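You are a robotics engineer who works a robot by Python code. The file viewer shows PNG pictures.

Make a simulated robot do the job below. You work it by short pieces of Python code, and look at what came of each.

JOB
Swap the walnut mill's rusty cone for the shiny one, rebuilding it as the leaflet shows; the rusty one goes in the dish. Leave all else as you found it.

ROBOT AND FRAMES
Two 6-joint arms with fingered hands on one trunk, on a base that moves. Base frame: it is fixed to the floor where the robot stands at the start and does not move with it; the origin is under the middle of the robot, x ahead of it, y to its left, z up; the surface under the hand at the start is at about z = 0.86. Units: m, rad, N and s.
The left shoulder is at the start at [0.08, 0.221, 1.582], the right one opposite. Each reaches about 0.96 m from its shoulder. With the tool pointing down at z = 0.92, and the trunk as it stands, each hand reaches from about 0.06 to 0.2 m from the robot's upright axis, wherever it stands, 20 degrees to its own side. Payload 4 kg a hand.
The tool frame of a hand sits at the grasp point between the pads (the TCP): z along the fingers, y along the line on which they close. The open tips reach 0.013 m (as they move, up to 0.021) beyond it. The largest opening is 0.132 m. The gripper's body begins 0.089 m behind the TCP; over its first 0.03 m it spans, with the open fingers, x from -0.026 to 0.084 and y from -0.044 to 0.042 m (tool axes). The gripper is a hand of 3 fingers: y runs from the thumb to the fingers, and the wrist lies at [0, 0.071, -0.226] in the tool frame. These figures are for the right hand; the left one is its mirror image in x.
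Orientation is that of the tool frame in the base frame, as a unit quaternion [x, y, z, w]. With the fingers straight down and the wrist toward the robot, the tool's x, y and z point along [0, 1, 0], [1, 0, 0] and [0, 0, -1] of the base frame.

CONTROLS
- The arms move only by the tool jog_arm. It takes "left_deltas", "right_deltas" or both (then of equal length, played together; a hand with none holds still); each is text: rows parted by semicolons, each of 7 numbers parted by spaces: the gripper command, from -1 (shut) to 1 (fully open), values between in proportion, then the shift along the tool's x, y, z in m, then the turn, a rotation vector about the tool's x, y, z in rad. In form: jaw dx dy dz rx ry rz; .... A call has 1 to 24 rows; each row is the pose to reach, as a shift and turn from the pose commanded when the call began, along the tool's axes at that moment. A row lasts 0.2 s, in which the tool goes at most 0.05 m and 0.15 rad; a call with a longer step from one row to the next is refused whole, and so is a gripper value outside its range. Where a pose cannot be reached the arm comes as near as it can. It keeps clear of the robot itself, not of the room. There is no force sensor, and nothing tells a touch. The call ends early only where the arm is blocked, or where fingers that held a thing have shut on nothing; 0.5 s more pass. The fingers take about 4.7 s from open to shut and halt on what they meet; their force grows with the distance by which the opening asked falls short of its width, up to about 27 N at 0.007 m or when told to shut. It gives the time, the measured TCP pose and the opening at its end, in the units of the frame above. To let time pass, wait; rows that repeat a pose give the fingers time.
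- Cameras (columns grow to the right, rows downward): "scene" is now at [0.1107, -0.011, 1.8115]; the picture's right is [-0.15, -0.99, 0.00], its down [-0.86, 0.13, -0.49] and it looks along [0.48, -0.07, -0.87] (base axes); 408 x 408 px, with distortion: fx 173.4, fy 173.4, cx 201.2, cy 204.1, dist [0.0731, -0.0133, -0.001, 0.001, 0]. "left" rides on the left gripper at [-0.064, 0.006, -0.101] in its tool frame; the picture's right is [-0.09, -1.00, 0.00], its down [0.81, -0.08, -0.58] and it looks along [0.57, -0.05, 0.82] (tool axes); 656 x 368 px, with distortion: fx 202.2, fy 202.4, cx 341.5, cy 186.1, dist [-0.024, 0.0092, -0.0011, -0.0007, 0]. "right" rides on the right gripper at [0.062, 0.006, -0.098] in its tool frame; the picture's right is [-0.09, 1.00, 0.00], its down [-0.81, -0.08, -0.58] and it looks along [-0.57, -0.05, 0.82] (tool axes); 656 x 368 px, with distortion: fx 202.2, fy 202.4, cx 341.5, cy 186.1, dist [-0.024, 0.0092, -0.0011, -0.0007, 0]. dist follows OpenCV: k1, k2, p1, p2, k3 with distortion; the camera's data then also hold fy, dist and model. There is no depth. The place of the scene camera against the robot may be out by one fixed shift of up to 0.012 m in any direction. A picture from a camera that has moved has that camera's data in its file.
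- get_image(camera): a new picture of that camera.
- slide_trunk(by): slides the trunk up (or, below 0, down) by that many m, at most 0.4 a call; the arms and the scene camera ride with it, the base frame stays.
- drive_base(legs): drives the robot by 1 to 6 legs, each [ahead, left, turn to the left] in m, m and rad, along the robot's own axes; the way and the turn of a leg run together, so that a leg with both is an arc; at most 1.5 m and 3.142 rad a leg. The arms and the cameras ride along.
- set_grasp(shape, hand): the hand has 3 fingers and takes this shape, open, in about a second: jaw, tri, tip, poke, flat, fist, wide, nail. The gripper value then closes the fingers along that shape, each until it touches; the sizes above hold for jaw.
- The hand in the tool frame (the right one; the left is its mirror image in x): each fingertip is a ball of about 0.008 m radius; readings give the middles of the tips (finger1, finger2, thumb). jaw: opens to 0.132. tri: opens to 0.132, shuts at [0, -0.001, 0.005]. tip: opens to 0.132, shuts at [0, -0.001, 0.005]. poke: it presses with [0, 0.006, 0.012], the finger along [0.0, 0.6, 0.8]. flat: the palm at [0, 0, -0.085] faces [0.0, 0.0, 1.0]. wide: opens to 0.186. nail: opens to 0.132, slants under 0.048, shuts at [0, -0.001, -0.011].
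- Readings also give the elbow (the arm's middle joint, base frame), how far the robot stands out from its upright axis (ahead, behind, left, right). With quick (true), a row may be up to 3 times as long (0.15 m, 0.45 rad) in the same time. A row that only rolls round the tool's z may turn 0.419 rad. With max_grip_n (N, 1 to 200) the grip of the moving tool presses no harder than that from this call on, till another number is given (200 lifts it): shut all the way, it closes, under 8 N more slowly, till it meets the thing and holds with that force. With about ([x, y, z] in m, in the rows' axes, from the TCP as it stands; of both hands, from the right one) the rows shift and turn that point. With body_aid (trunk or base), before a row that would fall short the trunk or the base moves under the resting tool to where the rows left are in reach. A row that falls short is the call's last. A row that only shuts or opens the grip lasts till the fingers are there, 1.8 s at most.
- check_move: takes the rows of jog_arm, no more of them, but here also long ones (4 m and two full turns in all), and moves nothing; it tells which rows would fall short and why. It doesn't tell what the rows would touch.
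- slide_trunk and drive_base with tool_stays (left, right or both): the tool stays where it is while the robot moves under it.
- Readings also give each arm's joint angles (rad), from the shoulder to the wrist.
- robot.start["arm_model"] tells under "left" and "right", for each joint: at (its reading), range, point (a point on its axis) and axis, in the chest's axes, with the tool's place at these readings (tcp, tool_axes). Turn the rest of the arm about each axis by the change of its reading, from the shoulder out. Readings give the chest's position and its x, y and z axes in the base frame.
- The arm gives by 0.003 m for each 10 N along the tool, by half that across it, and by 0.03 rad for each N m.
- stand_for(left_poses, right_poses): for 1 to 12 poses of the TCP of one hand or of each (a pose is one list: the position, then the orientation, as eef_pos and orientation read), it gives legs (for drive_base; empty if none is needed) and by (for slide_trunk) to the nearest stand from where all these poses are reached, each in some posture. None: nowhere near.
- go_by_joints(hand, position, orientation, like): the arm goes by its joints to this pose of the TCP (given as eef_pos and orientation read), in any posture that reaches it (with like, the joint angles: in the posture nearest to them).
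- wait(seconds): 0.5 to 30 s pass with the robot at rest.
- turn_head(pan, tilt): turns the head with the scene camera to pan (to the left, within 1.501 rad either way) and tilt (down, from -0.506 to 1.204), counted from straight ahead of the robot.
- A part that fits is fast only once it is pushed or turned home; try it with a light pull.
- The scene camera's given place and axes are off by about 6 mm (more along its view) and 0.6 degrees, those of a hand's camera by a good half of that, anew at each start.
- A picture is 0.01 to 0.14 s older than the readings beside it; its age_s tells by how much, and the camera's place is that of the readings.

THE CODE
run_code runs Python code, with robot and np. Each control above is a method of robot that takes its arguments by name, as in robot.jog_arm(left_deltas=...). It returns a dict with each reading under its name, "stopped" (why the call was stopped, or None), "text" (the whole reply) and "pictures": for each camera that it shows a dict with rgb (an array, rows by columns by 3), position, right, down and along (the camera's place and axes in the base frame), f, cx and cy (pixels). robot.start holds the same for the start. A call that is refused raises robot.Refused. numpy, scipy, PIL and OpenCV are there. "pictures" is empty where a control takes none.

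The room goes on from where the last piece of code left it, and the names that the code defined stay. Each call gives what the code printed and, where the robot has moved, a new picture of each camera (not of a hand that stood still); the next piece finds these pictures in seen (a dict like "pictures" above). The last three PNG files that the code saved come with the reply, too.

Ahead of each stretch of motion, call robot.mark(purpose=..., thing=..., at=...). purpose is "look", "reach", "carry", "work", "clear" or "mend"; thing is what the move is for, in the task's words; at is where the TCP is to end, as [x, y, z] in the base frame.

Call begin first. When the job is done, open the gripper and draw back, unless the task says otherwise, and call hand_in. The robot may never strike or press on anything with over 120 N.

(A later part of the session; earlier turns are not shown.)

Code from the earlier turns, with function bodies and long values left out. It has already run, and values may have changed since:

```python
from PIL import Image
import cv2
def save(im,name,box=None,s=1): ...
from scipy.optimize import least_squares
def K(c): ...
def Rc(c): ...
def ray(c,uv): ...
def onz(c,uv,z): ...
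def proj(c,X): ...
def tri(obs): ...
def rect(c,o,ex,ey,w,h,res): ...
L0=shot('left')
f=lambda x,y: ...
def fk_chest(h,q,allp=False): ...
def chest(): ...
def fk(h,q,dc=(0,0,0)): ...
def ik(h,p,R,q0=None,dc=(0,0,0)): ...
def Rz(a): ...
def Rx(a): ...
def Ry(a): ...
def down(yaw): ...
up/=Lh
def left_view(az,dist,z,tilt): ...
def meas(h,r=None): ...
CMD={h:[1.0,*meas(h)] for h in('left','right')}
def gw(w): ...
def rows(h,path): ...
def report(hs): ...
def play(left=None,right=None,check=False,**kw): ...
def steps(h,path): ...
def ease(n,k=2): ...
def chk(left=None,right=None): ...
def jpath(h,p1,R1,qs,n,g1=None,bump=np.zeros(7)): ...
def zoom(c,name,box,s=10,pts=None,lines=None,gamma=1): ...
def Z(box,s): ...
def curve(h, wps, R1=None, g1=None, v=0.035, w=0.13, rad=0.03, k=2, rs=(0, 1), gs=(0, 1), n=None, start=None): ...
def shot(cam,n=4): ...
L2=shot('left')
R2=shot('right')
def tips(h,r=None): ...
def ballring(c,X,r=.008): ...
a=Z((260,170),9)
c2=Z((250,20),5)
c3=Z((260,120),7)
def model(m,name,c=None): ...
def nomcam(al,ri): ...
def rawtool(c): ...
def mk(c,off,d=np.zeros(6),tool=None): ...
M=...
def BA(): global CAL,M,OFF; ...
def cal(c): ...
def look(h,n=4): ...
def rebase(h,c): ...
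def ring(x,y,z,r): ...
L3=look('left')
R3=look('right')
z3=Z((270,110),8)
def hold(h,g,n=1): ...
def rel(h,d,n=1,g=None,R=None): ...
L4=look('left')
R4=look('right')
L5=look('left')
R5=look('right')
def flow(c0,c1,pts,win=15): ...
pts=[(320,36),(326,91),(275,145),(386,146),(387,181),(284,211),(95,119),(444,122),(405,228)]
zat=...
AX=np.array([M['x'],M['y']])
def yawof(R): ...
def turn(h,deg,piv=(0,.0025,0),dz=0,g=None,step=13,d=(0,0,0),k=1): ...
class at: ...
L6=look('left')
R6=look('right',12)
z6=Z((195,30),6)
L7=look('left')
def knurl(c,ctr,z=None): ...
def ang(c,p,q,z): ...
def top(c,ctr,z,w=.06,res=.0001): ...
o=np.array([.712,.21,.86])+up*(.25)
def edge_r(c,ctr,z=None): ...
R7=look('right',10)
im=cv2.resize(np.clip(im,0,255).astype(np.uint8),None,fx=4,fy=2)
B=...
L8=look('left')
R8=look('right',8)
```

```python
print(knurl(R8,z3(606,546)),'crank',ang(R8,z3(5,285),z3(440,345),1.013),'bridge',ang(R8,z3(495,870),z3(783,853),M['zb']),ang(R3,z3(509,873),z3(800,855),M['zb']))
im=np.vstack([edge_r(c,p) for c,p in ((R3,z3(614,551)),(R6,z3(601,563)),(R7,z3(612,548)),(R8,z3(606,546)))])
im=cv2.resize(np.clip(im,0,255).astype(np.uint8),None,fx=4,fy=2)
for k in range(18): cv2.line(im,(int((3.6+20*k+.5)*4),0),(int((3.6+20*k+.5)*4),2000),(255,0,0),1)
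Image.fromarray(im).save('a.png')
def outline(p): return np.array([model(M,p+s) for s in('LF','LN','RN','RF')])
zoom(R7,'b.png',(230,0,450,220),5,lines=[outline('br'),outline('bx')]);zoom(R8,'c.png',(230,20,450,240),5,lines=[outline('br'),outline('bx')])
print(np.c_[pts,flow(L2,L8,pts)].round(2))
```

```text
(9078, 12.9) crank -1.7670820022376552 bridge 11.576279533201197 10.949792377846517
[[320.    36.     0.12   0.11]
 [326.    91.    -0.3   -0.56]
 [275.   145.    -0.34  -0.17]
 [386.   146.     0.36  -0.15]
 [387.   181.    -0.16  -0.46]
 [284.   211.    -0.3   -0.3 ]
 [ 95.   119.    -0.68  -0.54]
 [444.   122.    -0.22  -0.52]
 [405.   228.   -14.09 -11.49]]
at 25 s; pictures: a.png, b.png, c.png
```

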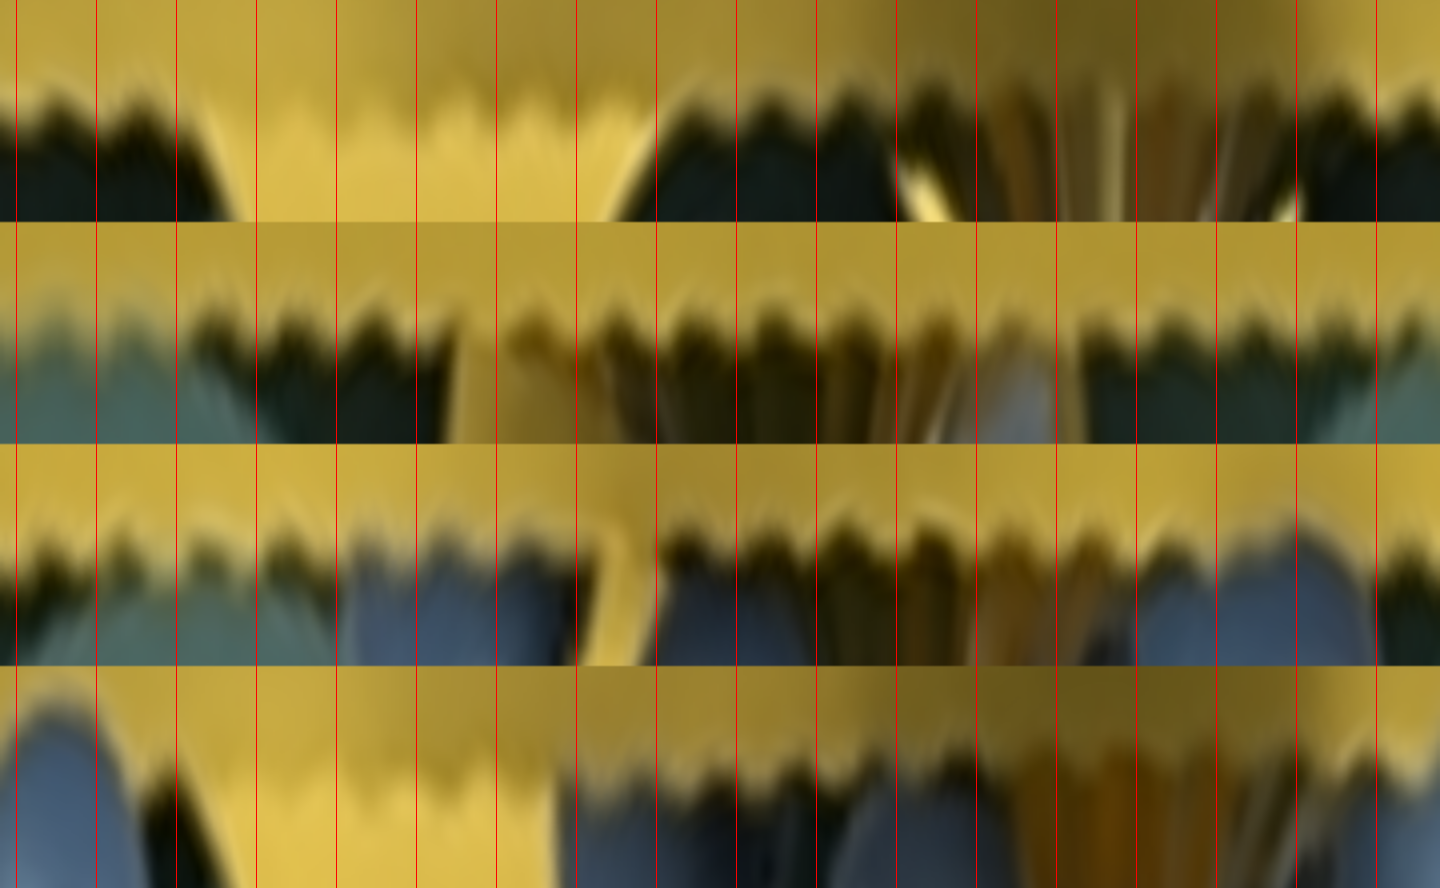

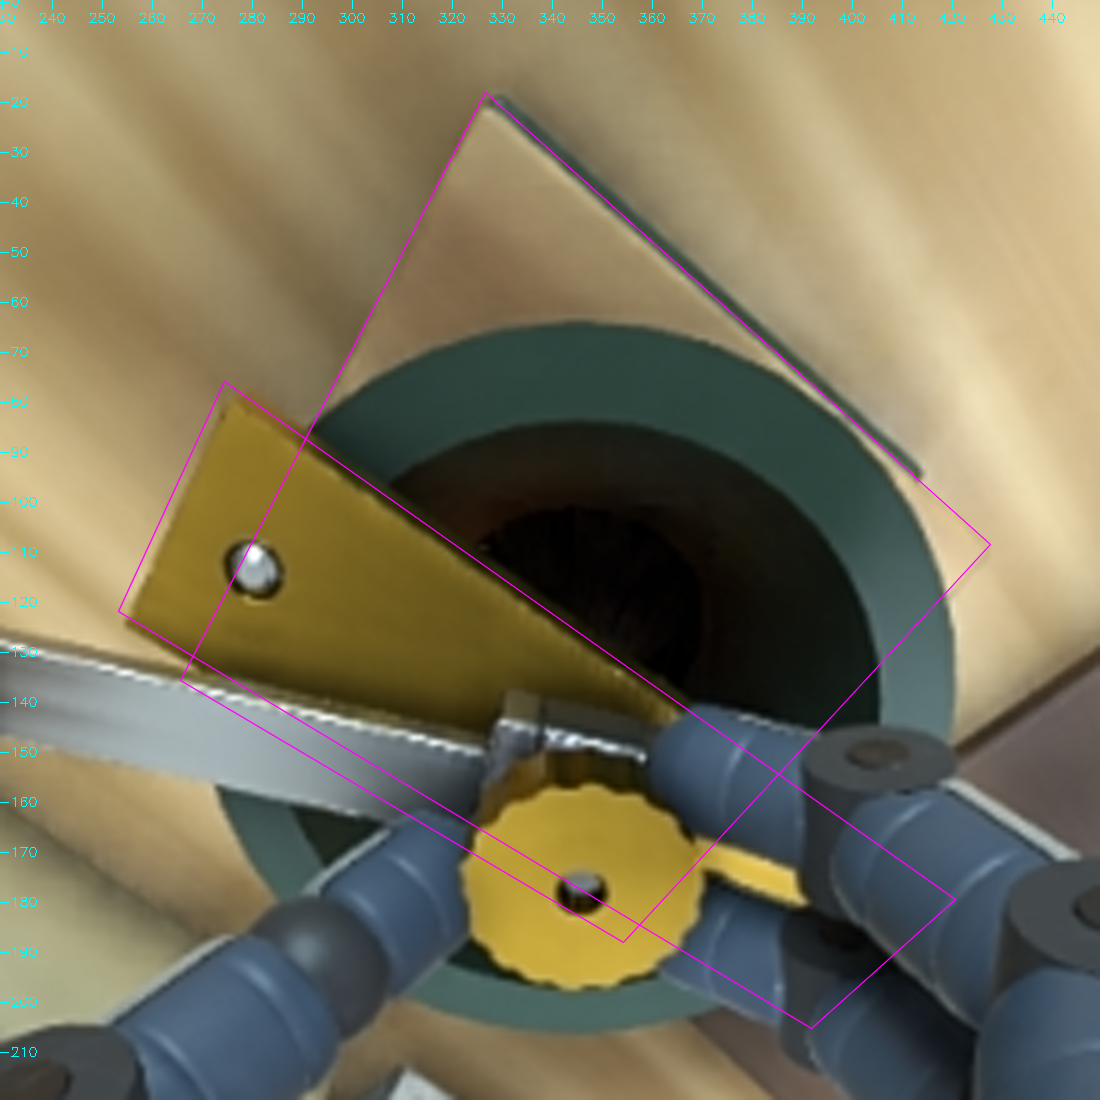

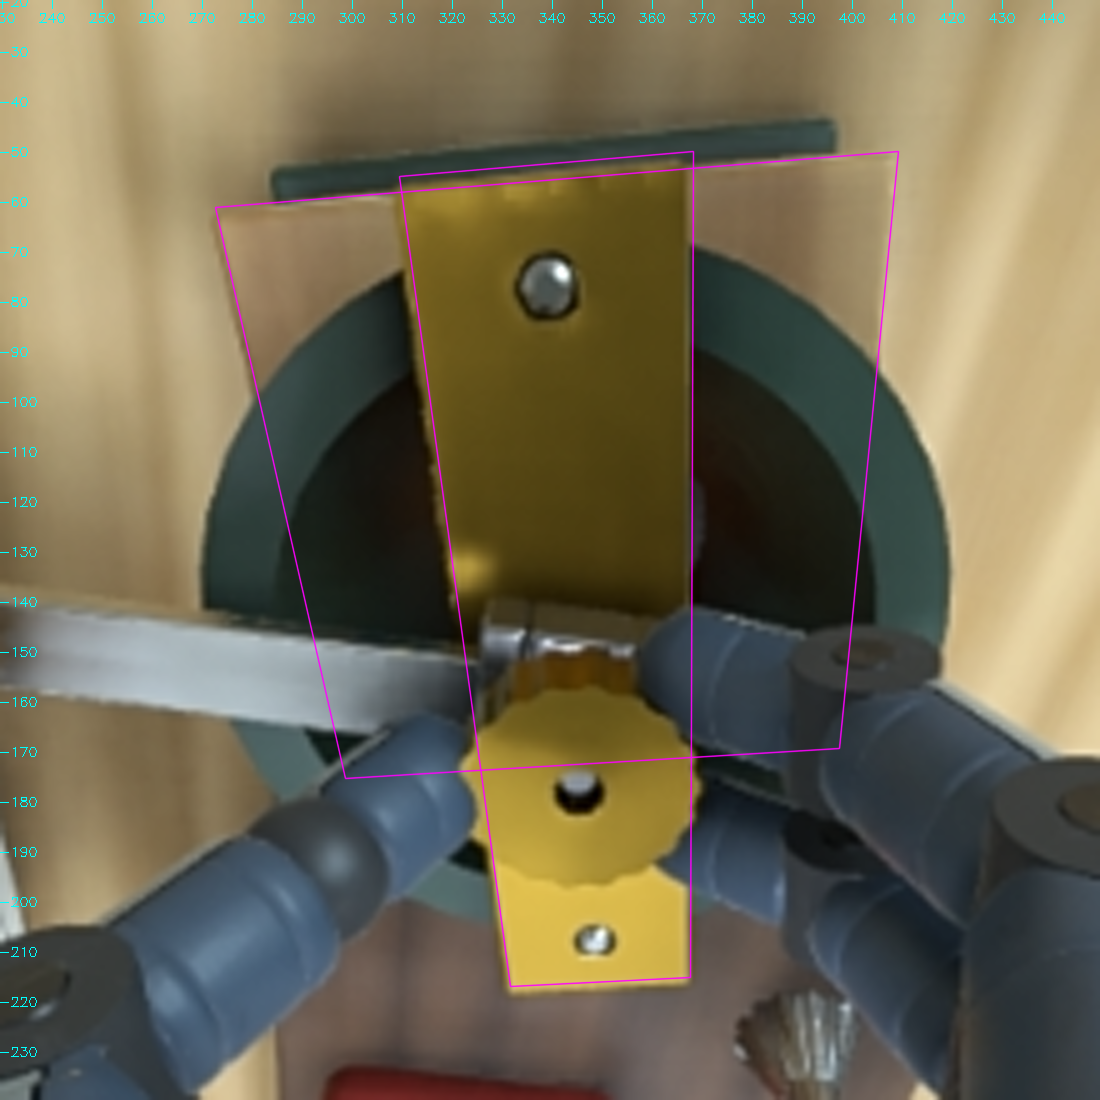

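```python
print(R4['st']['right_fingertips'],R7['st']['right_fingertips'],R8['st']['right_fingertips'])
B=hold('right',gw(.040))
with at('right',B[-1]): B+=turn('right',-90,step=18)
play(right=B)
L9=look('left',8);R9=look('right',8);print(R9['tool'][0],yawof(R9['tool'][1]))
zoom(L9,'a.png',(270,170,440,300),8); zoom(R9,'b.png',(270,110,410,240),8)
```

```text
[[0.0117, 0.0191, 0.0051], [-0.012, 0.018, 0.0049], [-0.0005, -0.0173, 0.0036]] [[0.0125, 0.0188, 0.005], [-0.0116, 0.0174, 0.0048], [0.0002, -0.0182, 0.0035]] [[0.0118, 0.0167, 0.0053], [-0.0116, 0.0174, 0.0048], [-0.0001, -0.0193, 0.0029]]
right t 27.4 pos [ 0.5321 -0.0156  1.0389] err mm [2.  2.7 0.9] rot err [ 0.0062 -0.0014  0.003 ] w 0.039 q [-0.56, 0.361, 0.0, 1.384, -0.696, -1.923, -1.41]
stopped None chest [0.003, 0.0024, 1.5818] base [-0.0012, -0.002, -0.001]
[ 0.532  -0.0161  1.0384] 102.22141281099535
at 27 s; pictures: scene, right, a.png, b.png
```

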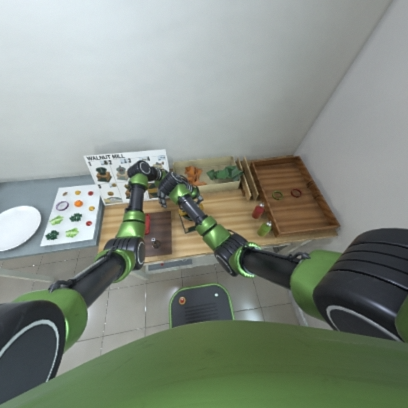

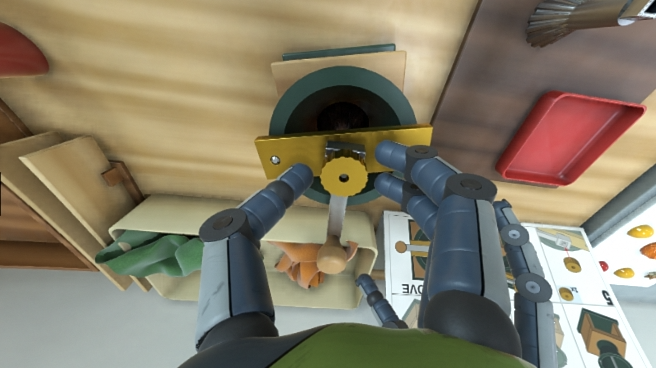

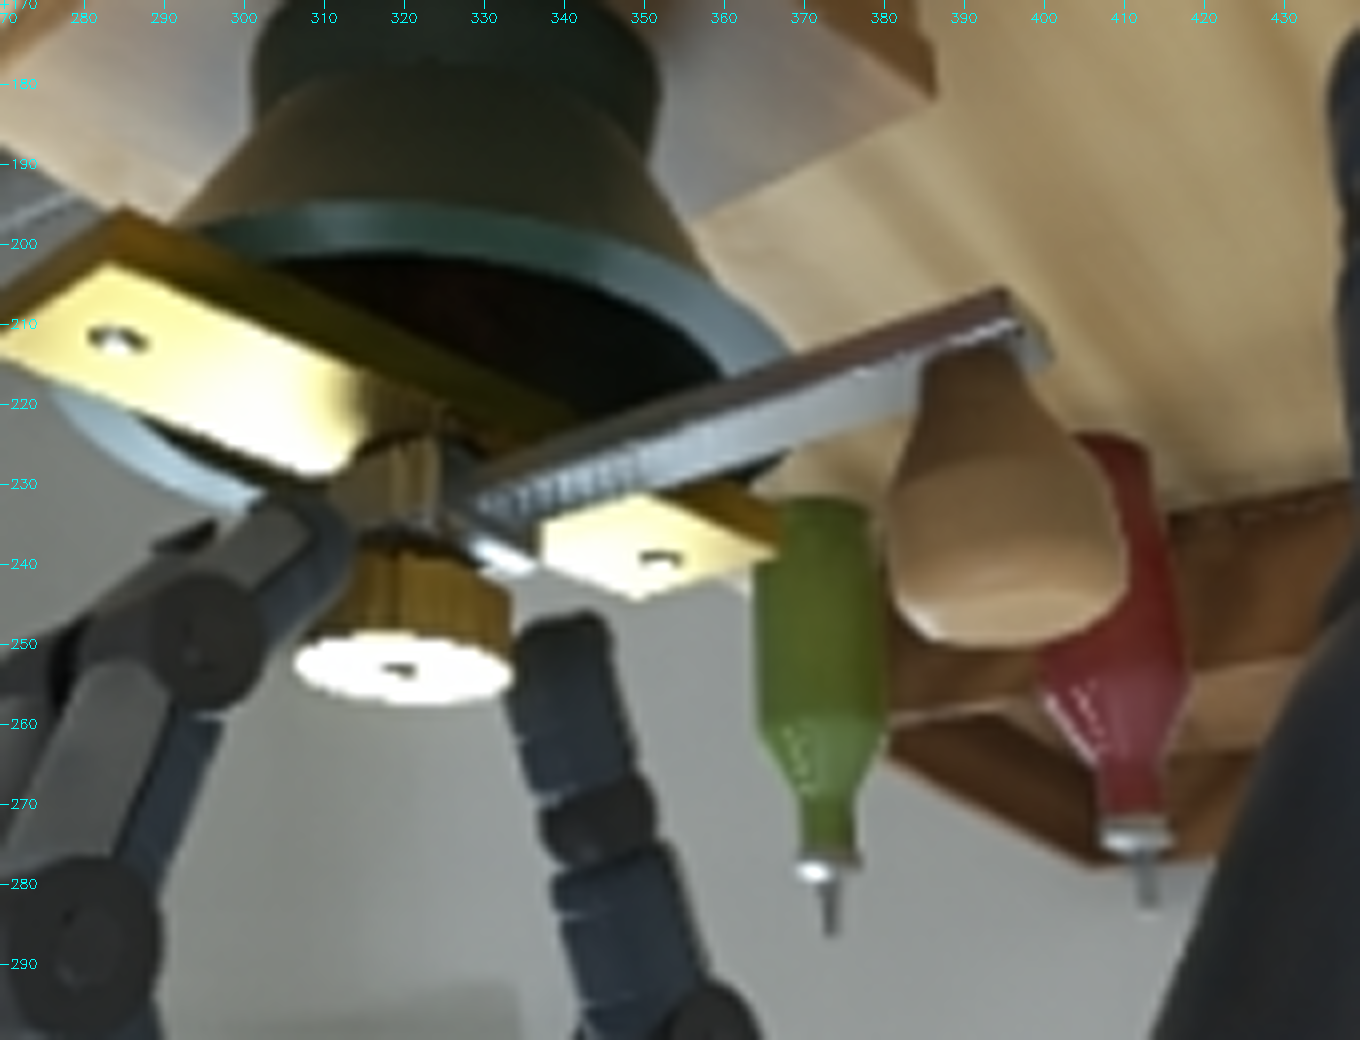

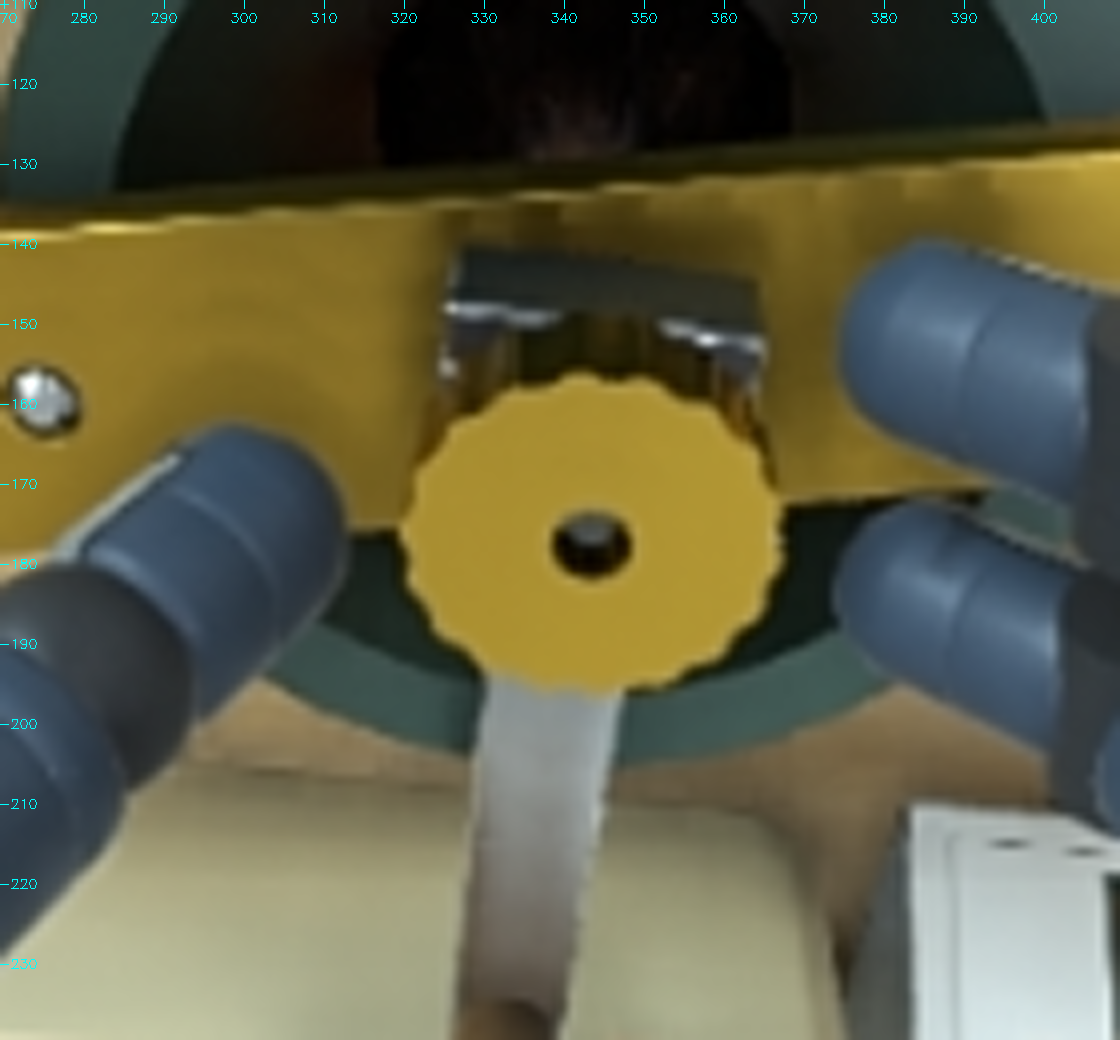

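```python
def holec(c,guess=(345,177)):
    # centre of the nut's hole: the non-yellow blob near the guess
    x0,y0=int(guess[0])-10,int(guess[1])-10
    im=np.asarray(c['rgb']).astype(np.float32)[y0:y0+21,x0:x0+21]
    g=cv2.resize(im[...,0]-im[...,2],None,fx=8,fy=8,interpolation=cv2.INTER_CUBIC)
    m=(g<np.median(g)*.5).astype(np.uint8); n,l,s,ce=cv2.connectedComponentsWithStats(m)
    i=1+np.argmax(s[1:,4]); return np.array([x0+(ce[i][0]+.5)/8-.5,y0+(ce[i][1]+.5)/8-.5])
print(holec(R9),z3(592,543),knurl(R9,holec(R9)))
B=hold('right',-1)
with at('right',B[-1]): B+=turn('right',10,step=10)
play(right=B,max_grip_n=25)
R10=look('right',8);print(yawof(R10['tool'][1]),holec(R10),knurl(R10,holec(R10)))
zoom(R10,'b.png',(270,110,410,240),8)
```

```text
[343.4138 177.4674] (343.5, 177.375) (17533, 10.8)
right t 29.4 pos [ 0.5328 -0.0167  1.0371] err mm [ 2.3  1.5 -0.9] rot err [ 0.0086 -0.0024  0.0002] w 0.0228 q [-0.565, 0.325, 0.0, 1.436, -0.71, -1.824, -1.548]
stopped None chest [0.0054, 0.0012, 1.582] base [-0.0012, -0.002, -0.001]
112.07720029489296 [345.6174 177.8716] (17538, 15.9)
at 29 s; pictures: scene, right, b.png
```

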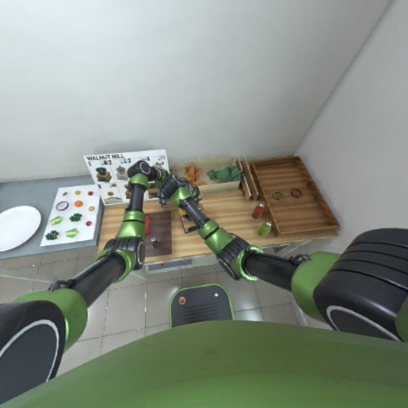

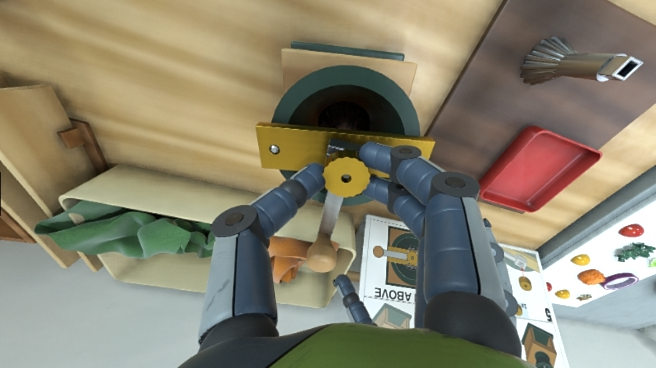

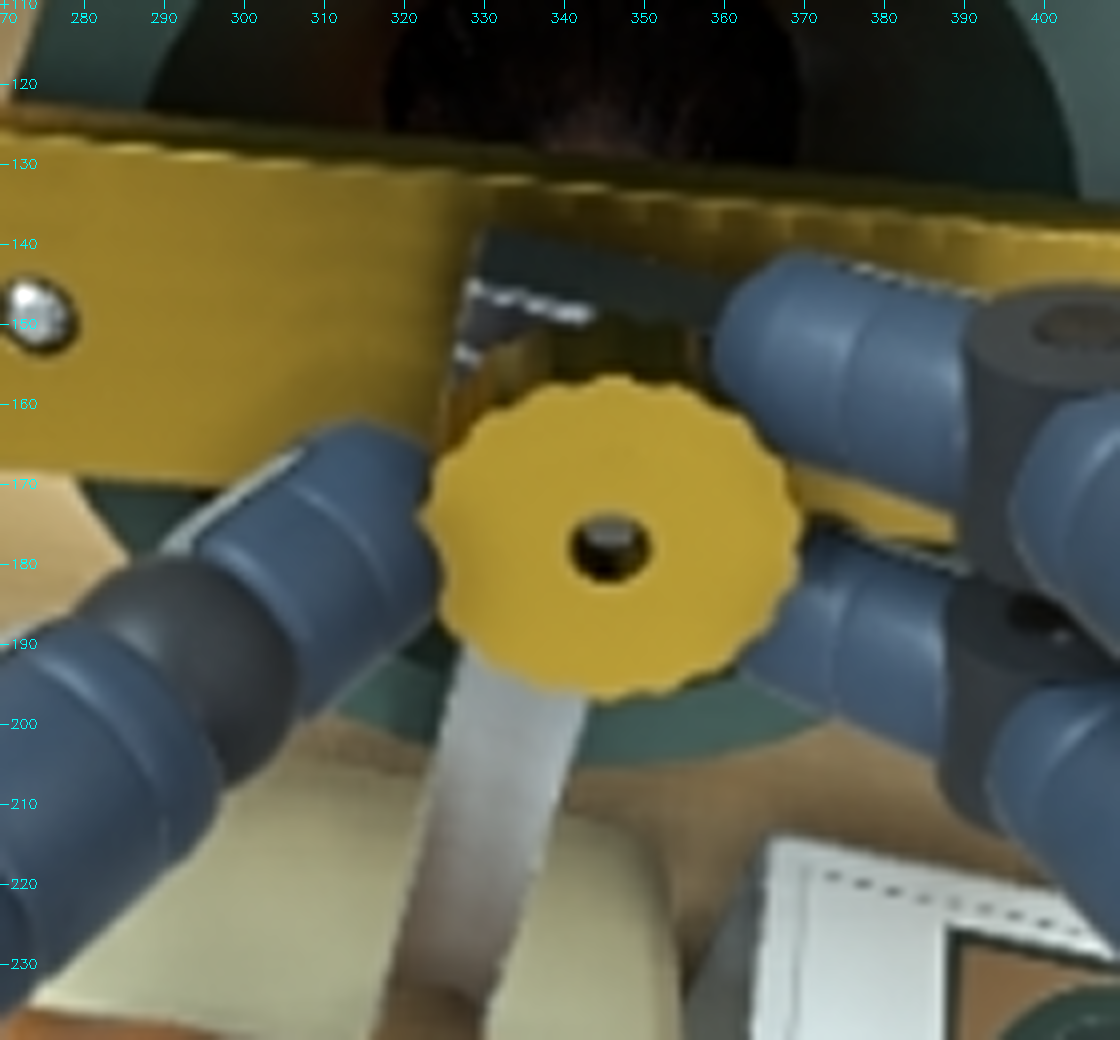

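```python
play(right=turn('right',80,step=13,dz=.0012))
L11=look('left',8);R11=look('right',8);print(yawof(R11['tool'][1]),holec(R11),knurl(R11,holec(R11)))
zoom(L11,'a.png',(270,200,380,300),10); zoom(R11,'b.png',(270,110,410,240),8)
def holes(cs,name):
    out=[]
    for c in cs:
        h=holec(c); A=np.array([[1/16,0,h[0]-8],[0,1/16,h[1]-8]]); out.append(cv2.warpAffine(np.asarray(c['rgb']),A,(256,256),flags=cv2.INTER_CUBIC|cv2.WARP_INVERSE_MAP))
    im=np.hstack(out); im[128,::4]=(255,0,0); Image.fromarray(im).save(name)
holes([R4,R5,R8,R11],'c.png')
```

```text
right t 31.4 pos [ 0.5335 -0.0135  1.0388] err mm [ 1.5  1.9 -0.4] rot err [ 0.0006 -0.0056  0.0003] w 0.0222 q [-0.466, 0.127, 0.0, 1.703, -0.182, -1.147, -2.871]
stopped None chest [0.004, 0.0004, 1.5808] base [-0.0012, -0.002, -0.001]
192.10739528675566 [346.3472 175.9179] (7754, 13.8)
at 31 s; pictures: scene, right, a.png, b.png, c.png
```

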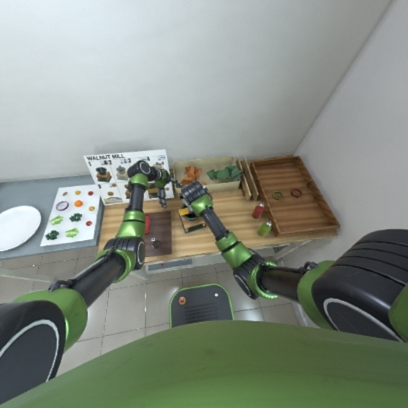

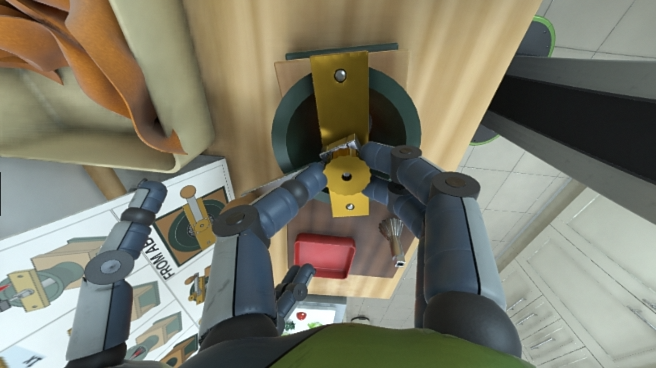

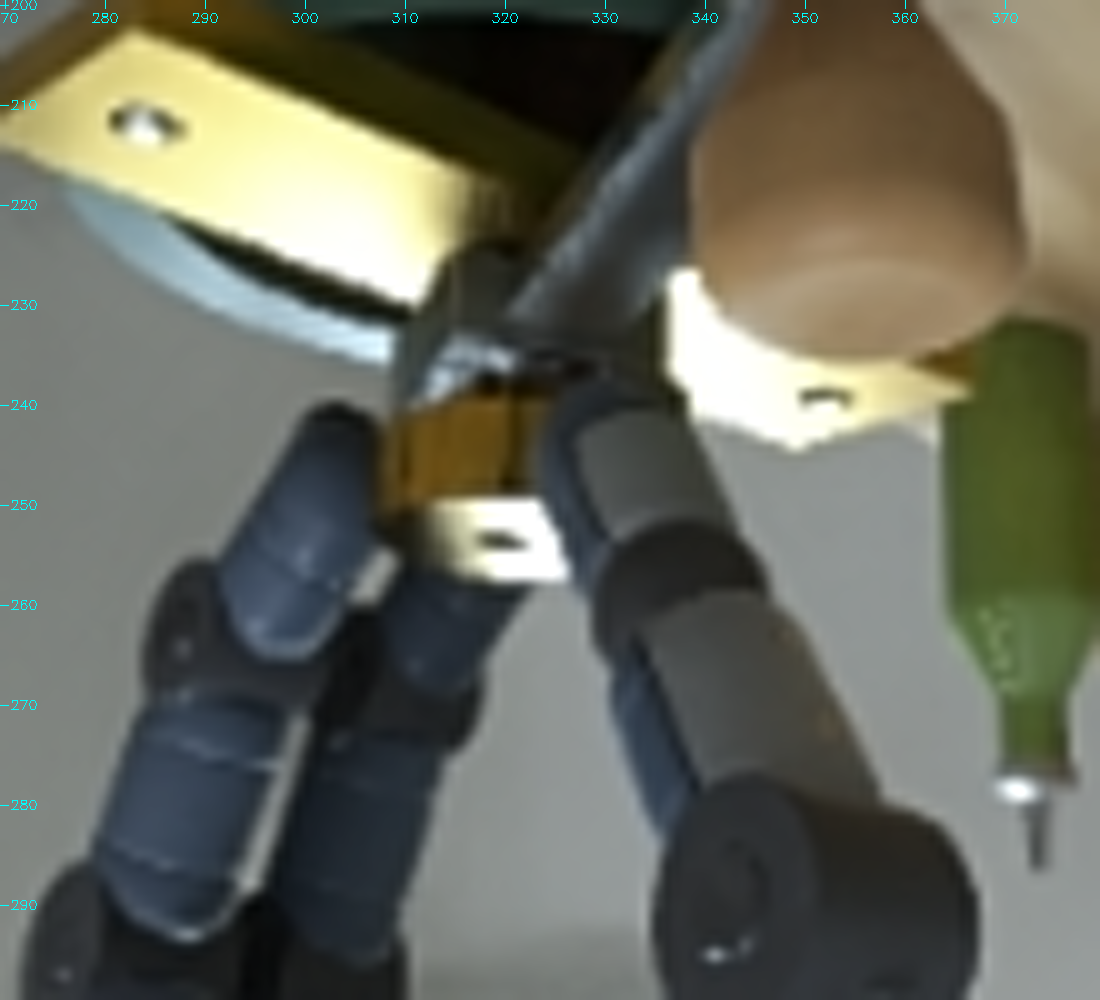

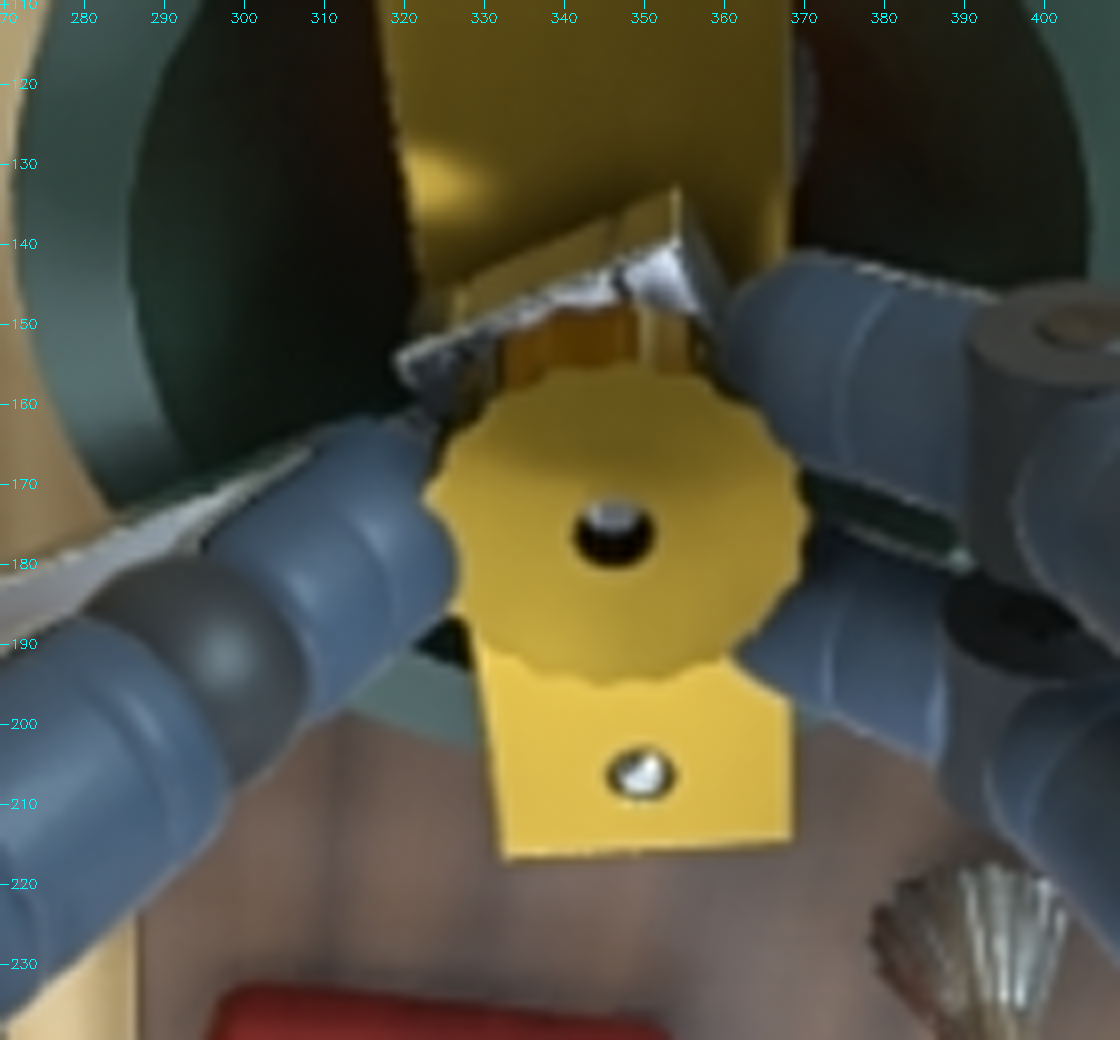

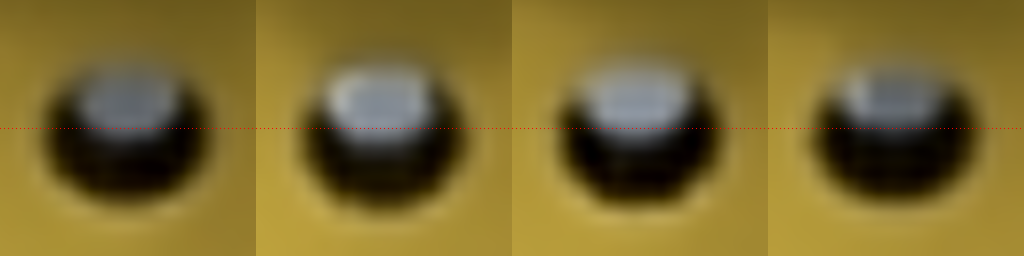

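```python
def pnp(c,obs,sp=.001,sr=.0015,su=.3):
    def e(d):
        cc=mk(c,OFF[c['cam']],d); return np.r_[np.ravel([(proj(cc,X)-uv)/su for X,uv in obs]),d[:3]/sp,d[3:]/sr]
    s=least_squares(e,np.zeros(6),x_scale=1e-3); o=mk(c,OFF[c['cam']],s.x); o['res']=np.abs(s.fun[:-6]).max()*su; return o
def mp(x,y,z): return np.r_[M['x'],M['y'],0]+Rz(M['yaw'])@[x,y,z]
def edgefit(c,curves,rng=3.5,it=3,sp=.001,sr=.0015):
    # refine a picture's pose from the strongest edges near projected model curves (each a dense 3D polyline)
    im=cv2.GaussianBlur(np.asarray(c['rgb']).astype(np.float32),(0,0),.6); d=np.zeros(6); off=OFF[c['cam']]; c=dict(c); c['raw']=c.get('raw') or rawtool(c)
    X=np.vstack(curves); T=np.vstack([np.gradient(q,axis=0) for q in curves]); T/=np.linalg.norm(T,axis=1)[:,None]
    for k in range(it):
        cc=mk(c,off,d); u=proj(cc,X); t=proj(cc,X+T*1e-4)-u; n=np.c_[-t[:,1],t[:,0]]; n/=np.linalg.norm(n,axis=1)[:,None]
        r=rng if k==0 else 1.8; s=np.arange(-r,r+.01,.1); U=(u[:,None]+n[:,None]*s[None,:,None]).astype(np.float32)
        Ua=(U+.5*n[:,None]).astype(np.float32);Ub=(U-.5*n[:,None]).astype(np.float32)
        G=np.linalg.norm(cv2.remap(im,Ua[...,0],Ua[...,1],cv2.INTER_CUBIC)-cv2.remap(im,Ub[...,0],Ub[...,1],cv2.INTER_CUBIC),axis=2)
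        j=G.argmax(1); ok=(G.max(1)>12)&(j>0)&(j<len(s)-1); E=u+n*s[j][:,None]
        e=lambda d:np.r_[((proj(mk(c,off,d),X[ok])-E[ok])*n[ok]).sum(1)/.4,d[:3]/sp,3*d[3:]/sr]
        so=least_squares(e,d,x_scale=1e-3,loss='soft_l1' if k==0 else 'cauchy'); d=so.x
    o=mk(c,off,d); o['res']=(int(ok.sum()),round(float(np.median(np.abs(so.fun[:-6]))*.4),2)); return o
def seg(A,B,n=20): return np.linspace(A,B,n)
def arc(r,z,a0,a1,n=30): t=np.radians(np.linspace(a0,a1,n)); return np.array([mp(r*np.cos(x),r*np.sin(x),z) for x in t])
# hopper rim from calibrated views
for k,p in (('R6',z6(905,213)),('R6',z6(905,331)),('R2',c2(129,520)),('R2',c2(192,540)),('R2',c2(773,530)),('R2',c2(710,530)),('L1',a(545,224)),('L1',a(545,281)),('L1',a(1000,455))):
    print(k,[round(float(np.linalg.norm(onz(CAL[k],p,z)[:2]-[M['x'],M['y']])),4) for z in(.992,.993,.994)])
TURNS=190
def stroke(zg,lift=.0012):
    B=hold('right',gw(.038))
    with at('right',B[-1]): B+=turn('right',-92,step=22,dz=zg-CMD['right'][1][2])
    with at('right',B[-1]): B+=hold('right',-1)
    with at('right',B[-1]): B+=turn('right',92,step=17,dz=lift)
    play(right=B,max_grip_n=14)
stroke(1.0365)
L12=look('left',8);R12=look('right',8);print(yawof(R12['tool'][1]),holec(R12),knurl(R12,holec(R12)))
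zoom(L12,'a.png',(270,200,380,300),10); holes([R4,R8,R11,R12],'c.png')
```

```text
R6 [0.0572, 0.0572, 0.0573]
R6 [0.0463, 0.0464, 0.0466]
R2 [0.0572, 0.057, 0.0567]
R2 [0.0463, 0.0461, 0.0459]
R2 [0.057, 0.0568, 0.0565]
R2 [0.0461, 0.0459, 0.0457]
L1 [0.0573, 0.0588, 0.0604]
L1 [0.0452, 0.0469, 0.0485]
L1 [0.0572, 0.0571, 0.057]
right t 37.2 pos [ 0.5345 -0.0142  1.0392] err mm [2.5 1.2 1.5] rot err [-0.0007 -0.0072  0.0031] w 0.0219 q [-0.464, 0.129, 0.0, 1.698, -0.18, -1.143, -2.873]
stopped None chest [0.0026, -0.0006, 1.5814] base [-0.0012, -0.002, -0.001]
192.1922309698644 [346.07   177.5486] (2421, 7.1)
at 37 s; pictures: scene, a.png, c.png
```

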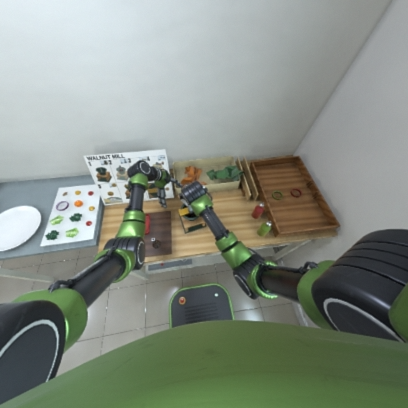

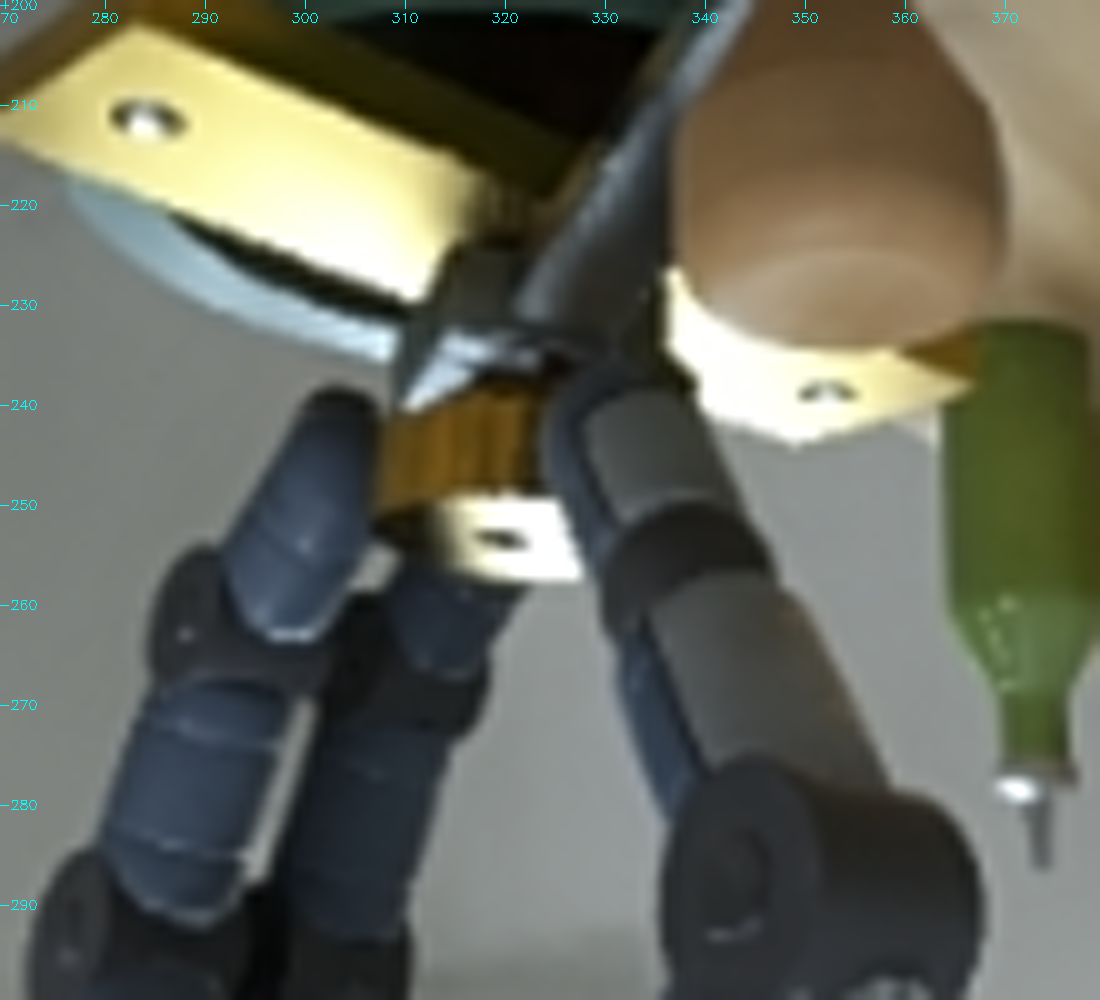

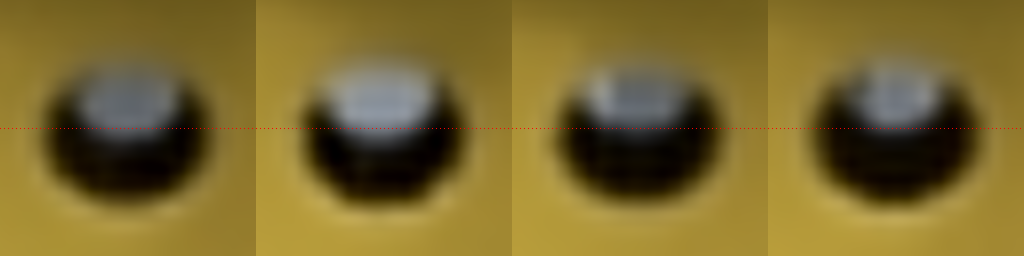

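```python
ZR,RO,RI=.9927,.0571,.0462
def millcurves(bridge=True):
    cs=[arc(RO,ZR,-68,10),arc(RO,ZR,195,248),arc(RI,ZR,-62,0),arc(RI,ZR,205,242),seg(model(M,'bxRF'),mp(.03,-M['xl'],M['zx']),10),seg(model(M,'bxRN'),mp(-.03,-M['xl'],M['zx']),10)]
    if bridge: cs+=[seg(mp(.014,M['bl'],M['zb']),mp(-.014,M['bl'],M['zb']),20)]
    return cs
def axisz(c,uv):
    X=zat(c,uv,mp(0,0,0)); return X
def nutz(c):
    e=edgefit(c,millcurves()); X=axisz(e,holec(c)); return X.round(4),e['tool'][0].round(4),e['res']
for c in (R3,R4,R5,R8,R11,R12): print(nutz(c))
zoom(edgefit(R12,millcurves()),'b.png',(230,20,450,240),5,lines=millcurves())
```

```text
(array([ 0.5312, -0.0167,  1.0311]), array([ 0.5336, -0.017 ,  1.037 ]), (155, 0.11))
(array([ 0.5312, -0.0167,  1.0312]), array([ 0.5334, -0.0154,  1.0358]), (158, 0.1))
(array([ 0.5308, -0.0168,  1.0297]), array([ 0.5328, -0.0163,  1.0391]), (158, 0.13))
(array([ 0.5312, -0.0167,  1.0313]), array([ 0.5329, -0.0169,  1.0376]), (138, 0.12))
(array([ 0.5311, -0.0167,  1.031 ]), array([ 0.5334, -0.0164,  1.0384]), (157, 0.15))
(array([ 0.531 , -0.0167,  1.0313]), array([ 0.5331, -0.0166,  1.0373]), (157, 0.12))
at 37 s; pictures: b.png
```

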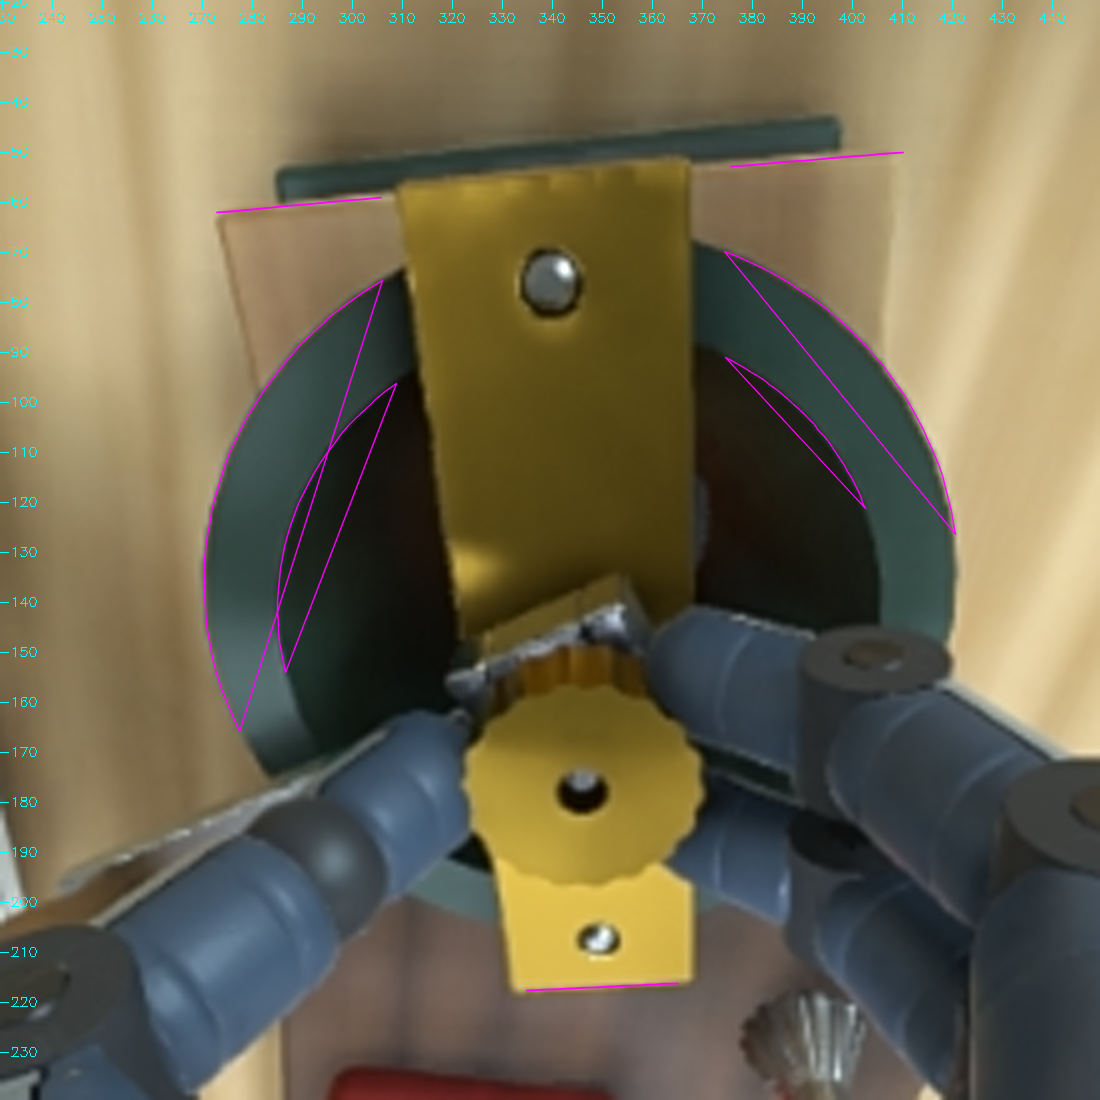

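```python
def gray(c): return cv2.cvtColor(np.asarray(c['rgb']),cv2.COLOR_RGB2GRAY).astype(np.float32)
def shift(c0,c1,box):
    a_,b_=gray(c0),gray(c1); t=a_[box[1]:box[3],box[0]:box[2]]
    W=np.array([[1,0,box[0]],[0,1,box[1]]],np.float32)
    cc,W=cv2.findTransformECC(t,b_,W,cv2.MOTION_TRANSLATION,(3,100,1e-6),None,3); return W[:,2]-box[:2]
def sideviews(cs,name,box=(298,220,342,270),s=7):
    out=[]
    for c in cs:
        d=shift(L3,c,(266,192,300,226)); A=np.array([[1/s,0,box[0]+d[0]],[0,1/s,box[1]+d[1]]])
        im=cv2.warpAffine(np.asarray(c['rgb']),A,((box[2]-box[0])*s,(box[3]-box[1])*s),flags=cv2.INTER_CUBIC|cv2.WARP_INVERSE_MAP)
        pr=im[:,(316-box[0])*s:(323-box[0])*s,2].mean(1); r0=(242-box[1])*s; w=np.where(pr[r0:]>150)[0]
        print(d.round(2),shift(L3,c,(272,85,390,160)).round(2),shift(L3,c,(80,45,180,135)).round(2),(242+w[0]/s).round(2) if len(w) else None)
        im[int((248.5-box[1])*s),::4]=(255,0,0); im[int((238.3-box[1])*s),::4]=(255,0,0); out.append(im)
    Image.fromarray(np.hstack(out)).save(name)
sideviews([L3,L4,L5,L8,L11,L12],'a.png')
sideviews([L2,L6,L7,L9],'b.png')
```

```text
[ 0.06 -0.03] [-0.01 -0.  ] [-0.   -0.01] 248.57
[-0.08  0.07] [-0.31  0.21] [-0.12  0.29] 248.86
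[-0.71  0.67] [-0.59  0.7 ] [-0.31  0.47] 249.14
[-0.13 -0.46] [-0.22 -0.35] [-0.57 -0.45] 249.29
[ 0.16 -0.1 ] [ 0.1  -0.09] [-0.02  0.05] 249.57
[ 0.24 -0.56] [ 0.16 -0.57] [-0.23 -0.5 ] 249.86
[ 0.22 -0.16] [-0.05  0.07] [0.01 0.08] 248.71
[-0.14  0.13] [-0.13  0.31] [0.11 0.43] 248.57
[ 0.27 -0.14] [0.04 0.11] [0.2  0.12] 248.86
[ 0.04 -0.16] [0.06 0.11] [0.2  0.18] 249.14
at 37 s; pictures: a.png, b.png
```

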